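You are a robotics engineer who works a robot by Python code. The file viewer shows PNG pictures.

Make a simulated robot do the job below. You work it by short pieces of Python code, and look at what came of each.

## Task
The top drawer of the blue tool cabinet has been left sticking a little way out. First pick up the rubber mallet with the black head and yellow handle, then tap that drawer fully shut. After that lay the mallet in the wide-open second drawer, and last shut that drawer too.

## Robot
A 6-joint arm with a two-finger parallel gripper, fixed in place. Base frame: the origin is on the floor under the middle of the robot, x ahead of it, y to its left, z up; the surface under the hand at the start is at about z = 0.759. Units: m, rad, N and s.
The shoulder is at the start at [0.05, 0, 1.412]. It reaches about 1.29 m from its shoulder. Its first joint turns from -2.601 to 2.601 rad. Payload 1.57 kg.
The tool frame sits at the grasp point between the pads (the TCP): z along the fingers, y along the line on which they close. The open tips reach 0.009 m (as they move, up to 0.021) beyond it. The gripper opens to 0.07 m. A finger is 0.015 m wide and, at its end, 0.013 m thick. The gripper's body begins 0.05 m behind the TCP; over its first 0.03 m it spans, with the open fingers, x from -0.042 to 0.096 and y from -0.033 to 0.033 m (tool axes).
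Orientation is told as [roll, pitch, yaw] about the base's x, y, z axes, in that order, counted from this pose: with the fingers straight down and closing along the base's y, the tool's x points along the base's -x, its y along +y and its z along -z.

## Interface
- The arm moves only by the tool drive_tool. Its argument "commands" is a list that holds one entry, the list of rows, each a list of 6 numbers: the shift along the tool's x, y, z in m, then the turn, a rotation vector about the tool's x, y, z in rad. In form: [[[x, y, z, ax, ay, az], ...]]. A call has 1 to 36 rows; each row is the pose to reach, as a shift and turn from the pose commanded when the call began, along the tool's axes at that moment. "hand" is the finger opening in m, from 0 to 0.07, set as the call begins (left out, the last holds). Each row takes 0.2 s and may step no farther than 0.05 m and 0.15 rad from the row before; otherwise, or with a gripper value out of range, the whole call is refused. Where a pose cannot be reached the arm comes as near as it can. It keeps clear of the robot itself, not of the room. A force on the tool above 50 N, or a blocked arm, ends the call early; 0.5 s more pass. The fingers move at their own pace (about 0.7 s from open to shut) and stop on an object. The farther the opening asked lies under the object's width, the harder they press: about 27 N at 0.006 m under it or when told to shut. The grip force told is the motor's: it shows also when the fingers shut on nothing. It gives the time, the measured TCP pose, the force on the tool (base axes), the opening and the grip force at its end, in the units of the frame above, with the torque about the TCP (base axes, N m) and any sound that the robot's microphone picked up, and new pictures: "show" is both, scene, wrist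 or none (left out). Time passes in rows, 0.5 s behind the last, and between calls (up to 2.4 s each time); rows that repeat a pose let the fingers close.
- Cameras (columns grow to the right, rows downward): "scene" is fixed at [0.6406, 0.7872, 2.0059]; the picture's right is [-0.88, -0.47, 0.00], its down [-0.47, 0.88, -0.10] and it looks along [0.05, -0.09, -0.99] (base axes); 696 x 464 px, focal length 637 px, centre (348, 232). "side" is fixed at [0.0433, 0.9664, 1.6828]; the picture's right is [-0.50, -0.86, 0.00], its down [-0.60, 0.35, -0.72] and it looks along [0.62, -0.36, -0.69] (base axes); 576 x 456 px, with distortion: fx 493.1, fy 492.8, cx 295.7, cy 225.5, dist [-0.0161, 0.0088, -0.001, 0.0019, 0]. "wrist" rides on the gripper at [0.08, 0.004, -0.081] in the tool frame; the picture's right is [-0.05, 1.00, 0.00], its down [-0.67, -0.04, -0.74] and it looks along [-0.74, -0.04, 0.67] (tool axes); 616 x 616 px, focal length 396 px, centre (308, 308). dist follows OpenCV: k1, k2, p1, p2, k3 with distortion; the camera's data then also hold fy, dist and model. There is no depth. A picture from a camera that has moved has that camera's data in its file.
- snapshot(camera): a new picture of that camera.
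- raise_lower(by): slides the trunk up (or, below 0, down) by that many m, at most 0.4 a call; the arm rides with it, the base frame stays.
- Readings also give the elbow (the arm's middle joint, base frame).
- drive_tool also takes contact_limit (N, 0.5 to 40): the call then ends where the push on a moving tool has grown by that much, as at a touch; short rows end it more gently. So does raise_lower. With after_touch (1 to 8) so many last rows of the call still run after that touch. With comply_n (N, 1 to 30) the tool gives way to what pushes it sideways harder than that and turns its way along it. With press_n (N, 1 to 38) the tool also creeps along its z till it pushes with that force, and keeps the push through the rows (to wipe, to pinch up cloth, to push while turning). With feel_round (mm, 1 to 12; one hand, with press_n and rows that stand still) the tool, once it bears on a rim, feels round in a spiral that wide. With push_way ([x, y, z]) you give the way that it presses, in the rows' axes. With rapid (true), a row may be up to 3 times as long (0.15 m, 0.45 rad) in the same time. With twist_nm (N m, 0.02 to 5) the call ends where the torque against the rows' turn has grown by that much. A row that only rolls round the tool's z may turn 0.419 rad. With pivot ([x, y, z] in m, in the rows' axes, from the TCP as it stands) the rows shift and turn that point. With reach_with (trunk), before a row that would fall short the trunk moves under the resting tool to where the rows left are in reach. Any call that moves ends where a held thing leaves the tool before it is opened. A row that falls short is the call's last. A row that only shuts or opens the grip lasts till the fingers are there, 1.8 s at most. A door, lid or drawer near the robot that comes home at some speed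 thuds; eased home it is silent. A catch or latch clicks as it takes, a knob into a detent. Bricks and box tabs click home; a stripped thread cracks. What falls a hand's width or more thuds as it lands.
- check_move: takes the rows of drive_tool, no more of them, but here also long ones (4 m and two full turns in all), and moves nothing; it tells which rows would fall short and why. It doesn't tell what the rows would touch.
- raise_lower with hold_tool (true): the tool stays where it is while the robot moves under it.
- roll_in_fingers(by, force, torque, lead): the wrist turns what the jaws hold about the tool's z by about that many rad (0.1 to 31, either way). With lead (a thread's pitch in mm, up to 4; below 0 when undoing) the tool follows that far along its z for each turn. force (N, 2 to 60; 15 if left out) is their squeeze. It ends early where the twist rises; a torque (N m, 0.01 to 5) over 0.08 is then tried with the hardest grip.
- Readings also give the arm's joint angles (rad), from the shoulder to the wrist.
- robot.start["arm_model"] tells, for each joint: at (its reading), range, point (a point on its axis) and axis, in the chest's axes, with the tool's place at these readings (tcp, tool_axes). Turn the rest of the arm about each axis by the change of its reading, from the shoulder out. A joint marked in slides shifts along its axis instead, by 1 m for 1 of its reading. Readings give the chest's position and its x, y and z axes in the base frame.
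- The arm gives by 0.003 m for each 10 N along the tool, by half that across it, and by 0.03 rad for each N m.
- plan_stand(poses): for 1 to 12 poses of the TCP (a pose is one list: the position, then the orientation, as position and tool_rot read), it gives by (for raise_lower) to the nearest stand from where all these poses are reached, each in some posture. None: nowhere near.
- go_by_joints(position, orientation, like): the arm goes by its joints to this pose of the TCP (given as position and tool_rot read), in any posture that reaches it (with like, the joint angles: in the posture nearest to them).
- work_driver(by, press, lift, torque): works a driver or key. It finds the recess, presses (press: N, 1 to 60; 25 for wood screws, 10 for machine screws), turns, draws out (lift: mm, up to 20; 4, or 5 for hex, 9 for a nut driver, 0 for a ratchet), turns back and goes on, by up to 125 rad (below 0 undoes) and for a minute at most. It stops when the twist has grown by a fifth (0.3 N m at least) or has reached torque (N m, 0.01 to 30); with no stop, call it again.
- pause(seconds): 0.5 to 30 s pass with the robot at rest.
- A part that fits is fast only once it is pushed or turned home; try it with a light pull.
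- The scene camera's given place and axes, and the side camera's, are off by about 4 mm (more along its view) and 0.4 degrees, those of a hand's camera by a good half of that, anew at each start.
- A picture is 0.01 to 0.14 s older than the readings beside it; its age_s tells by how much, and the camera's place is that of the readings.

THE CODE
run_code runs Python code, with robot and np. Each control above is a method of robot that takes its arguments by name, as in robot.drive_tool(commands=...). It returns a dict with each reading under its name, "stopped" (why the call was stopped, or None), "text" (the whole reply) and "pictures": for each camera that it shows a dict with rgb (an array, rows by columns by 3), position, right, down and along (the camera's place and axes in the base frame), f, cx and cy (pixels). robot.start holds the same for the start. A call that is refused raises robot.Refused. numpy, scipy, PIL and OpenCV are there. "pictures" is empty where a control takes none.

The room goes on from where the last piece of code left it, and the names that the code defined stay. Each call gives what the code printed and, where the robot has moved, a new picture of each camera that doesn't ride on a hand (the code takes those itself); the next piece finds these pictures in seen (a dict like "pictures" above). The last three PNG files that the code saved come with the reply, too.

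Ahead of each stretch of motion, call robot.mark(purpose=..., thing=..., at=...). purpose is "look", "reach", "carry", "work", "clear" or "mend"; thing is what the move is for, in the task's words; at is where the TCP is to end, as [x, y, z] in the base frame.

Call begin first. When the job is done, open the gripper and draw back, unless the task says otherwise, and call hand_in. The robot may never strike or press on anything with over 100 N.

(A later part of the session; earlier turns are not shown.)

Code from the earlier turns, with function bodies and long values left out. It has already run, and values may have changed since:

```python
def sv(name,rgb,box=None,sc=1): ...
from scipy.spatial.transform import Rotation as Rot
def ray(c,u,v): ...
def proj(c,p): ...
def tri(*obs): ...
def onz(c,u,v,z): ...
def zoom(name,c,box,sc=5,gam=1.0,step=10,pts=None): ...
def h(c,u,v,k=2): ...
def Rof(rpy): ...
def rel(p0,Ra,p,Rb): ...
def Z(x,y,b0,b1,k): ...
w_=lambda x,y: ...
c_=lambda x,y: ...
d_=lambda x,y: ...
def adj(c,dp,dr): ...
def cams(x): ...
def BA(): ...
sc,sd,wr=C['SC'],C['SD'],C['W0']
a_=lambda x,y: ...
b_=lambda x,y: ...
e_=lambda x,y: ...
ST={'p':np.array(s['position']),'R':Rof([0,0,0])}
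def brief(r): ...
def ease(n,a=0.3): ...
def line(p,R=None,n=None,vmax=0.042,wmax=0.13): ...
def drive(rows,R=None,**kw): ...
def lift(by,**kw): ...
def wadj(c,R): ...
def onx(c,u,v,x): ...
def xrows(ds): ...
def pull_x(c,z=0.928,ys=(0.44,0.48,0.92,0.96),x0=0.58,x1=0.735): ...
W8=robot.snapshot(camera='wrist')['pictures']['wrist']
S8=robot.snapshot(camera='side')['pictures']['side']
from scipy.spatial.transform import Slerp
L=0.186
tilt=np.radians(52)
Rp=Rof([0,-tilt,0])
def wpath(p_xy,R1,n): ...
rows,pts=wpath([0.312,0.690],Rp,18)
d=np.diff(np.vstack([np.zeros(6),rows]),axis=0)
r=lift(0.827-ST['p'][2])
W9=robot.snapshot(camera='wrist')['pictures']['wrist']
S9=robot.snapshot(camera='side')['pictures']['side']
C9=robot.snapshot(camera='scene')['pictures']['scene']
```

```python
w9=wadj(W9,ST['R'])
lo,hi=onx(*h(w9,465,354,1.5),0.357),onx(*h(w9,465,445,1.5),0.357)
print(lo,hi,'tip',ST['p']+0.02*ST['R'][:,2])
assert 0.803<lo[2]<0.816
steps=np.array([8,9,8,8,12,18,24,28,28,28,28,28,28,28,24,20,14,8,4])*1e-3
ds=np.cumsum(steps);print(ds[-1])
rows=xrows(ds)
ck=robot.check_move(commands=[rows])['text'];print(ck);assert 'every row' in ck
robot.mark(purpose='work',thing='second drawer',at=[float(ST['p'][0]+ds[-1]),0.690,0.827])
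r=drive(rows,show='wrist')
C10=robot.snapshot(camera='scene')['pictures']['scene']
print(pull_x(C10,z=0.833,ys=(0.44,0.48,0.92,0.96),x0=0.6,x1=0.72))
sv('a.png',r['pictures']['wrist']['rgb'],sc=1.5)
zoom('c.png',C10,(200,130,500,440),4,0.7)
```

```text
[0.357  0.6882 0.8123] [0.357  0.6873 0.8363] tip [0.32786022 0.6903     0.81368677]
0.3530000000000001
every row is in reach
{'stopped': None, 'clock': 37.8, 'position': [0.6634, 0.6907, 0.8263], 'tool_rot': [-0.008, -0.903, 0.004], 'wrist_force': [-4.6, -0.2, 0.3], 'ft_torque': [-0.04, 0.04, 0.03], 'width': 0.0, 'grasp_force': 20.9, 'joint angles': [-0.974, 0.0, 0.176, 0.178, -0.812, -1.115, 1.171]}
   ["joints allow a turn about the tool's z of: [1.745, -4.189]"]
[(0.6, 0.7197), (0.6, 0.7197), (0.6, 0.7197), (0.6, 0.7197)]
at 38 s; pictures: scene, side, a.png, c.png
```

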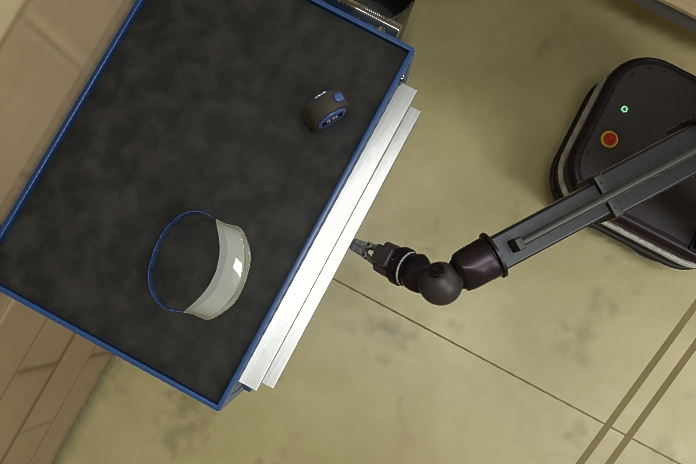

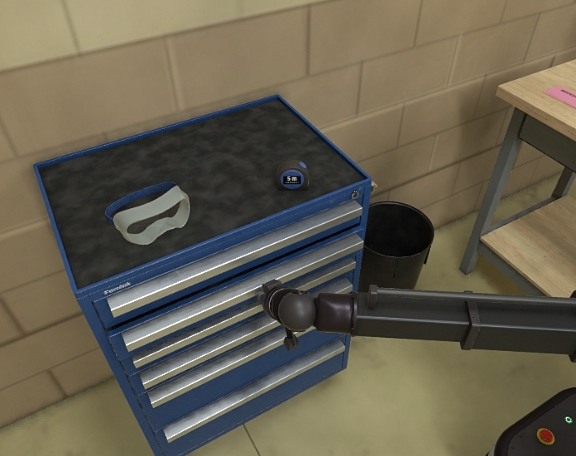

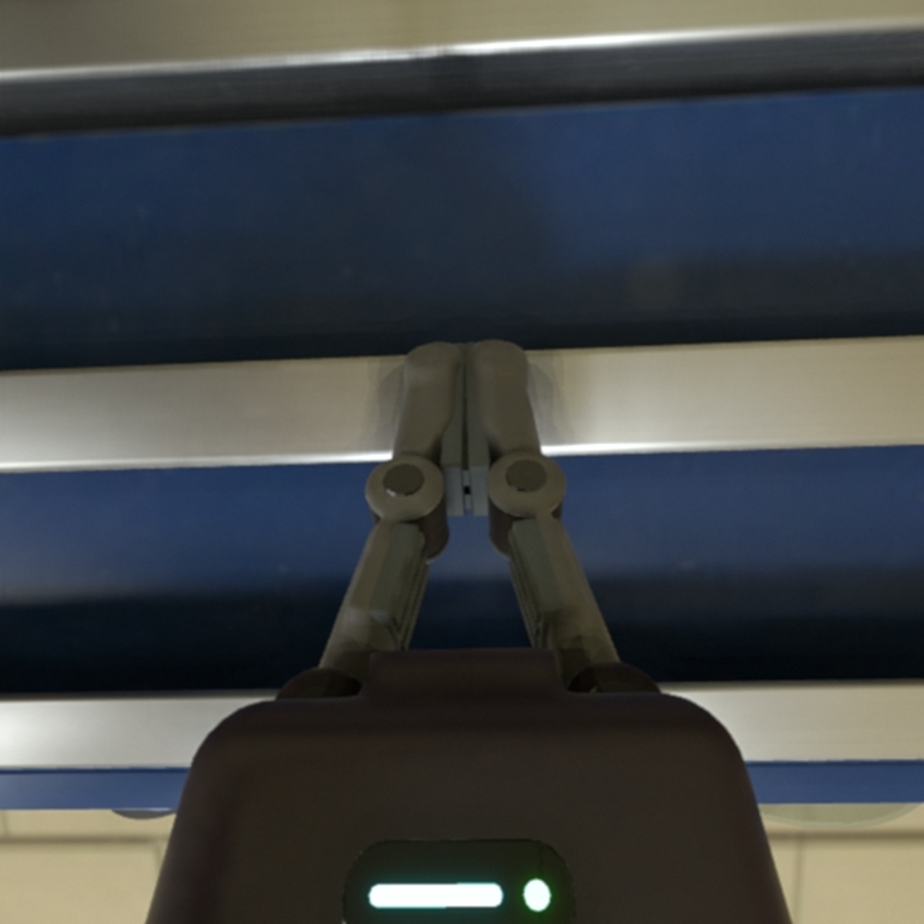

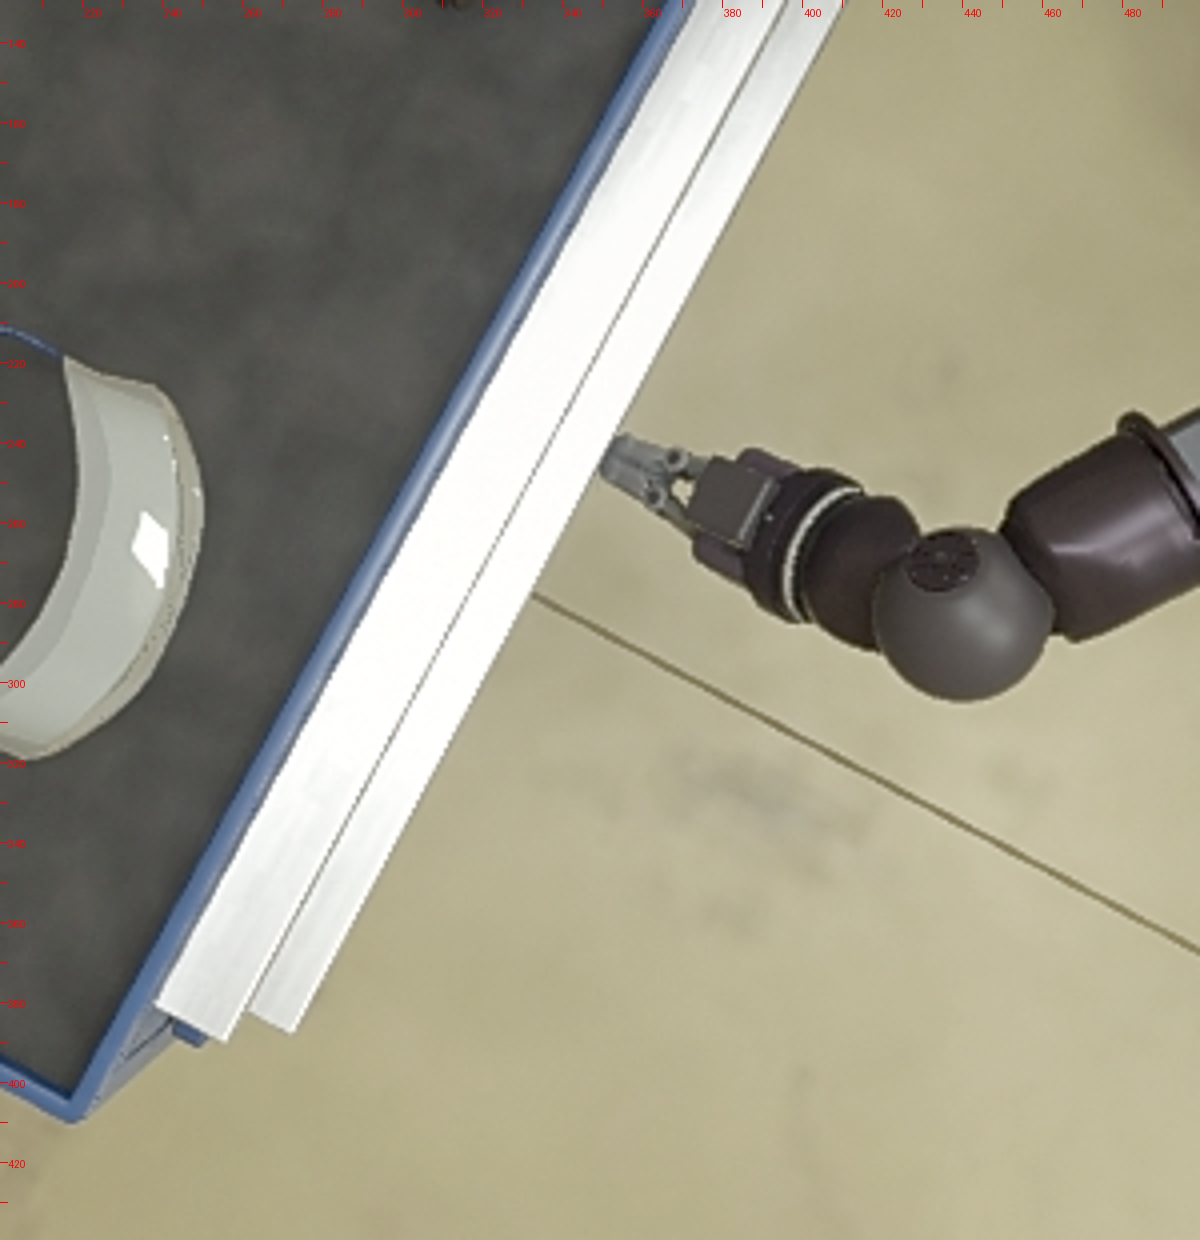

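```python
p2=onz(sc,*Z(292,1033,200,130,4),0.833);p1=onz(sc,*Z(227,1042,200,130,4),0.928)
gap=p1[0]-p2[0];print(p2,p1,gap)
assert 0.01<gap<0.035
ds=np.linspace(0,gap+0.003,7)[1:]
robot.mark(purpose='work',thing='second drawer',at=[float(ST['p'][0]+gap),0.690,0.827])
r=drive(xrows(ds),contact_limit=18.0,show='wrist')
C11=robot.snapshot(camera='scene')['pictures']['scene']
S11=robot.snapshot(camera='side')['pictures']['side']
zoom('b.png',S11,(60,270,220,420),7,0.7)
zoom('c.png',C11,(200,130,500,440),4,0.7)
```

```text
[0.687  0.9913 0.833 ] [0.7052 0.9907 0.928 ] 0.018199999999999994
{'stopped': None, 'clock': 39.3, 'position': [0.6829, 0.6887, 0.8253], 'tool_rot': [-0.007, -0.905, 0.006], 'wrist_force': [-6.5, -1.3, 1.0], 'ft_torque': [0.0, 0.06, -0.03], 'width': 0.0, 'grasp_force': 20.9, 'joint angles': [-0.956, 0.0, 0.182, 0.183, -0.806, -1.103, 1.157]}
   ["joints allow a turn about the tool's z of: [1.745, -4.014]", 'heard: click']
at 39 s; pictures: scene, side, b.png, c.png
```

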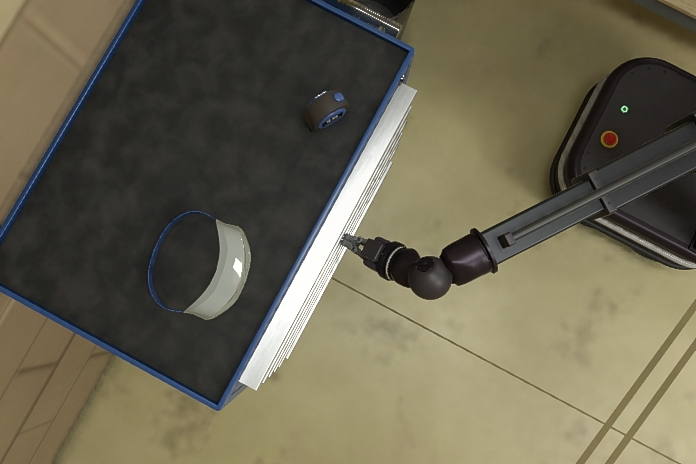

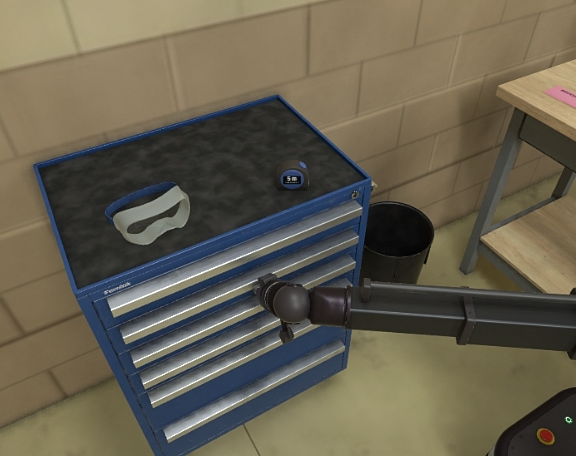

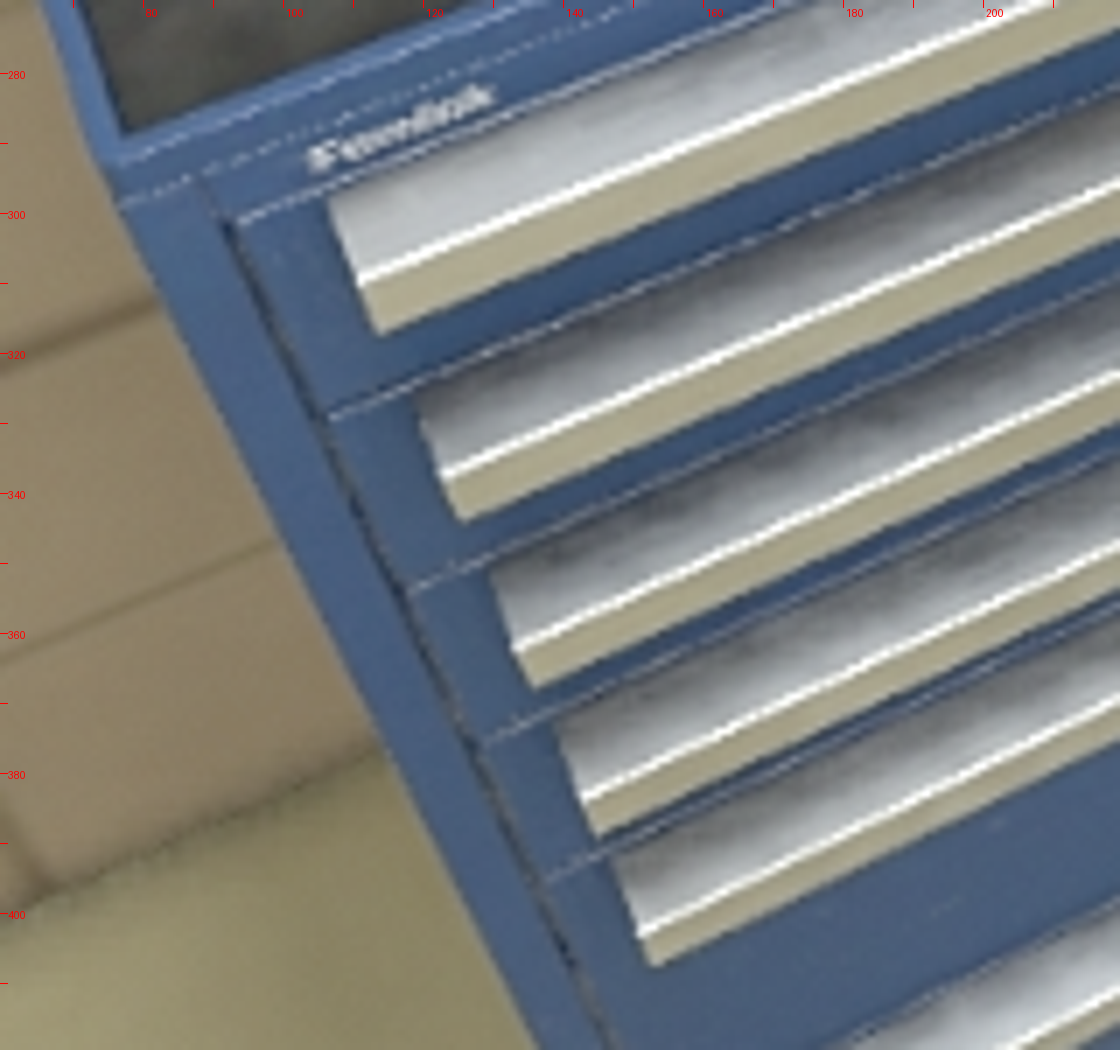

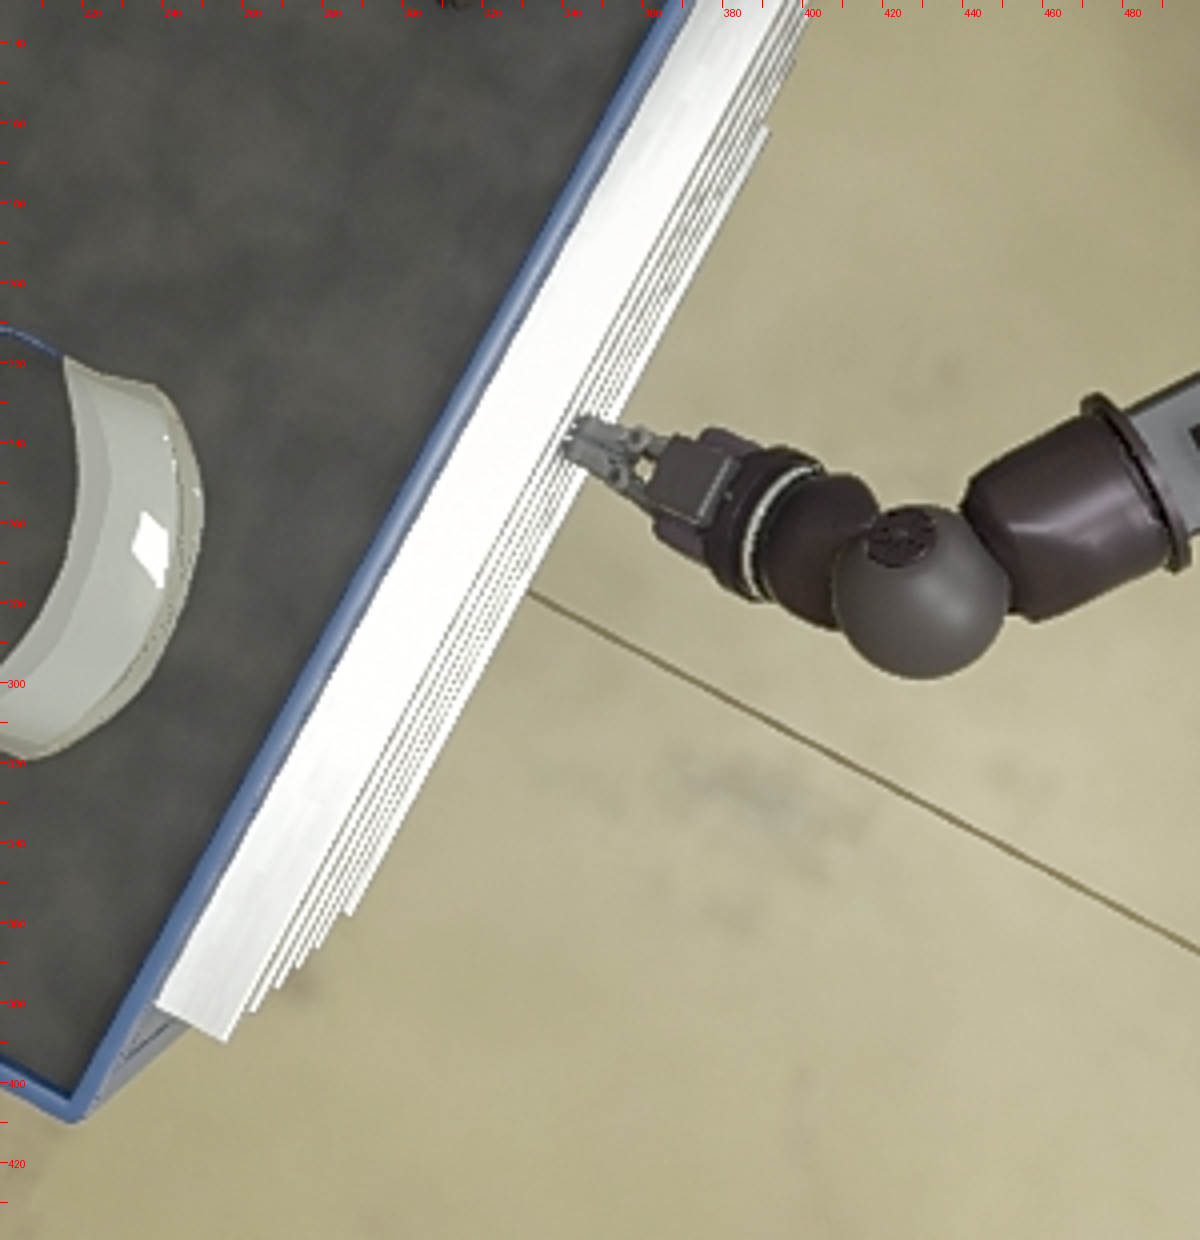

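```python
robot.mark(purpose='clear',thing='second drawer',at=[0.523,0.689,0.826])
r=drive(xrows(-0.16*ease(6)),hand=0.07,show='wrist')
C12=robot.snapshot(camera='scene')['pictures']['scene']
S12=robot.snapshot(camera='side')['pictures']['side']
zoom('b.png',S12,(20,80,440,456),3,0.8)
sv('a.png',r['pictures']['wrist']['rgb'])
print('pull corners x (top, 2nd, 3rd):',[onx(sd,*Z(x,y,60,270,7),0.7055) for x,y in((360,287),(443,480),(515,653))])
print('change since shut',np.abs(S12['rgb'][290:380,85:160].astype(float)-S11['rgb'][290:380,85:160]).mean())
```

```text
{'stopped': None, 'clock': 40.9, 'position': [0.5265, 0.6915, 0.8254], 'tool_rot': [0.003, -0.911, -0.002], 'wrist_force': [0.0, 0.7, -0.5], 'ft_torque': [0.04, -0.04, -0.04], 'width': 0.0701, 'grasp_force': 0.0, 'joint angles': [-1.126, 0.0, 0.141, 0.143, -0.859, -1.225, 1.286]}
   ["joints allow a turn about the tool's z of: [1.571, -4.189]"]
pull corners x (top, 2nd, 3rd): [array([0.7055, 0.9907, 0.9275]), array([0.7055, 0.9911, 0.8355]), array([0.7055, 0.9921, 0.7421])]
change since shut 1.418074074074074
at 41 s; pictures: scene, side, b.png, a.png
```

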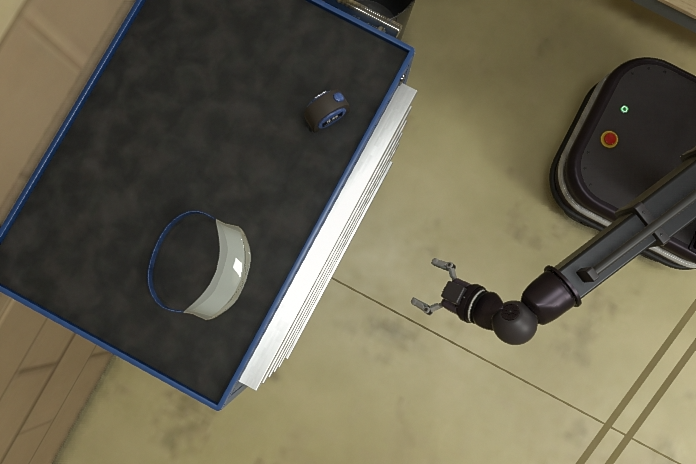

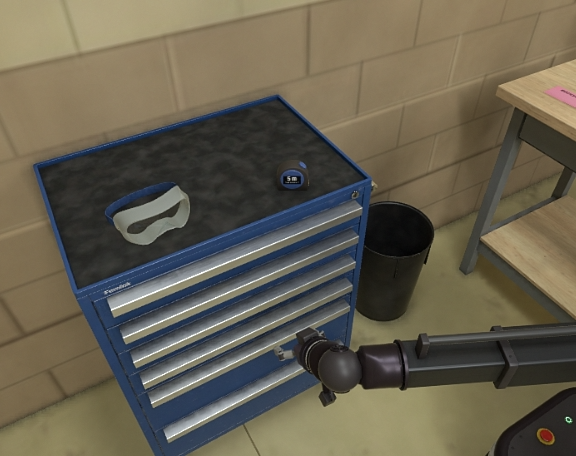

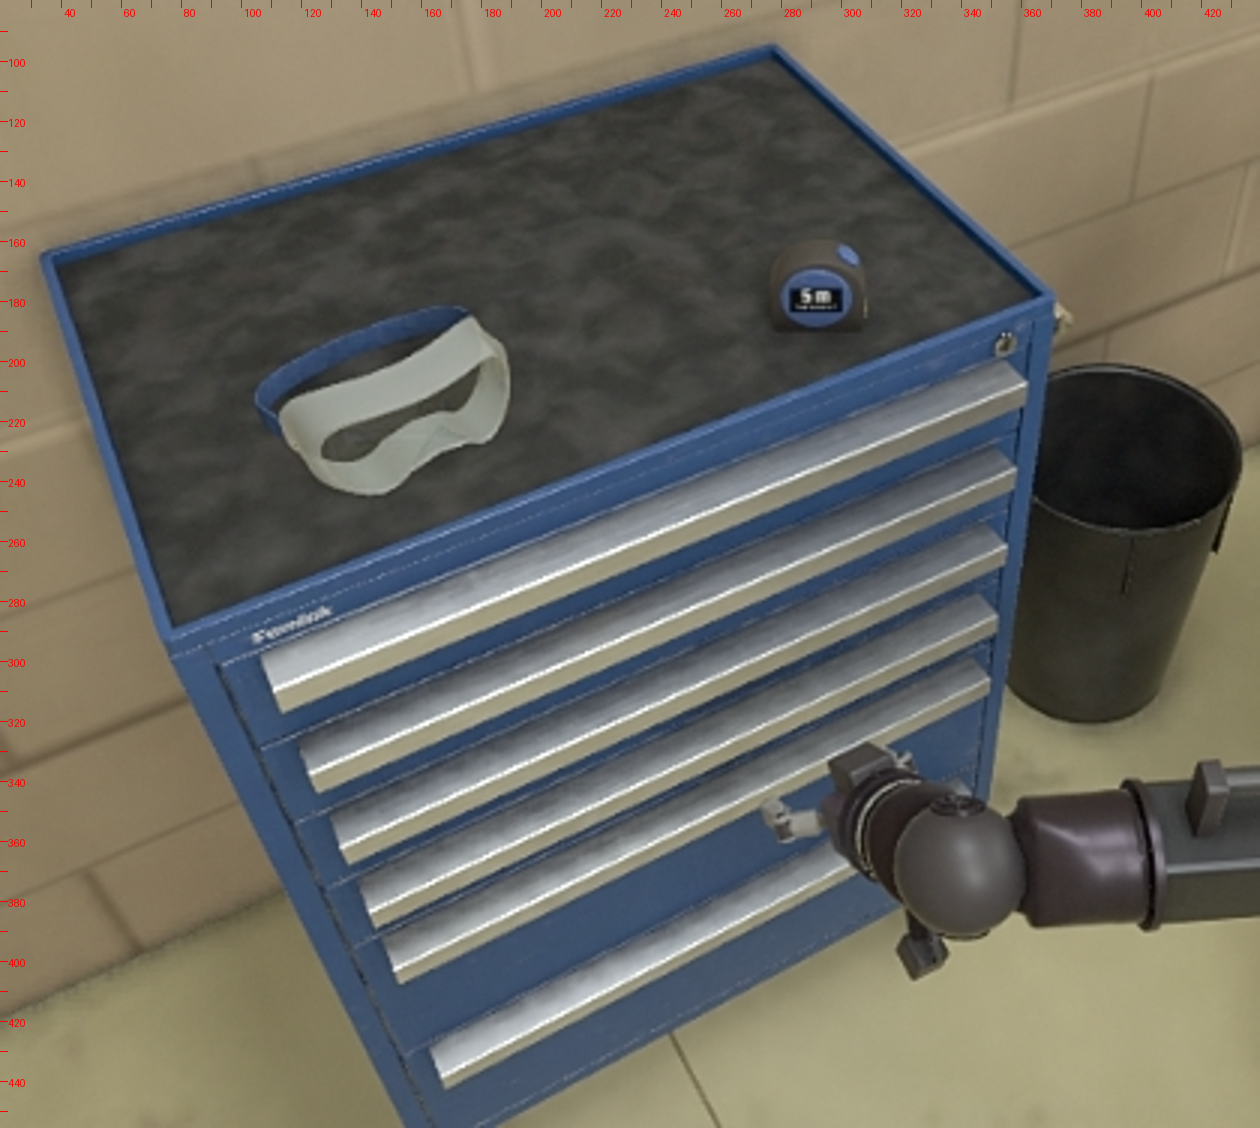

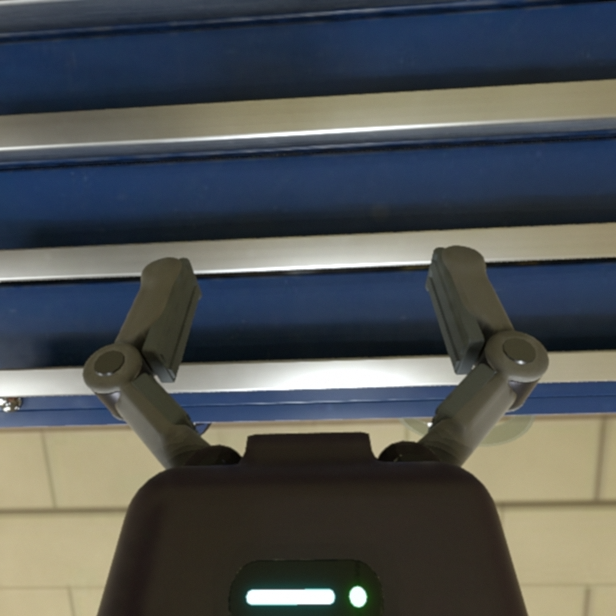

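Request:
hand_in()

```text
Handed in.
```

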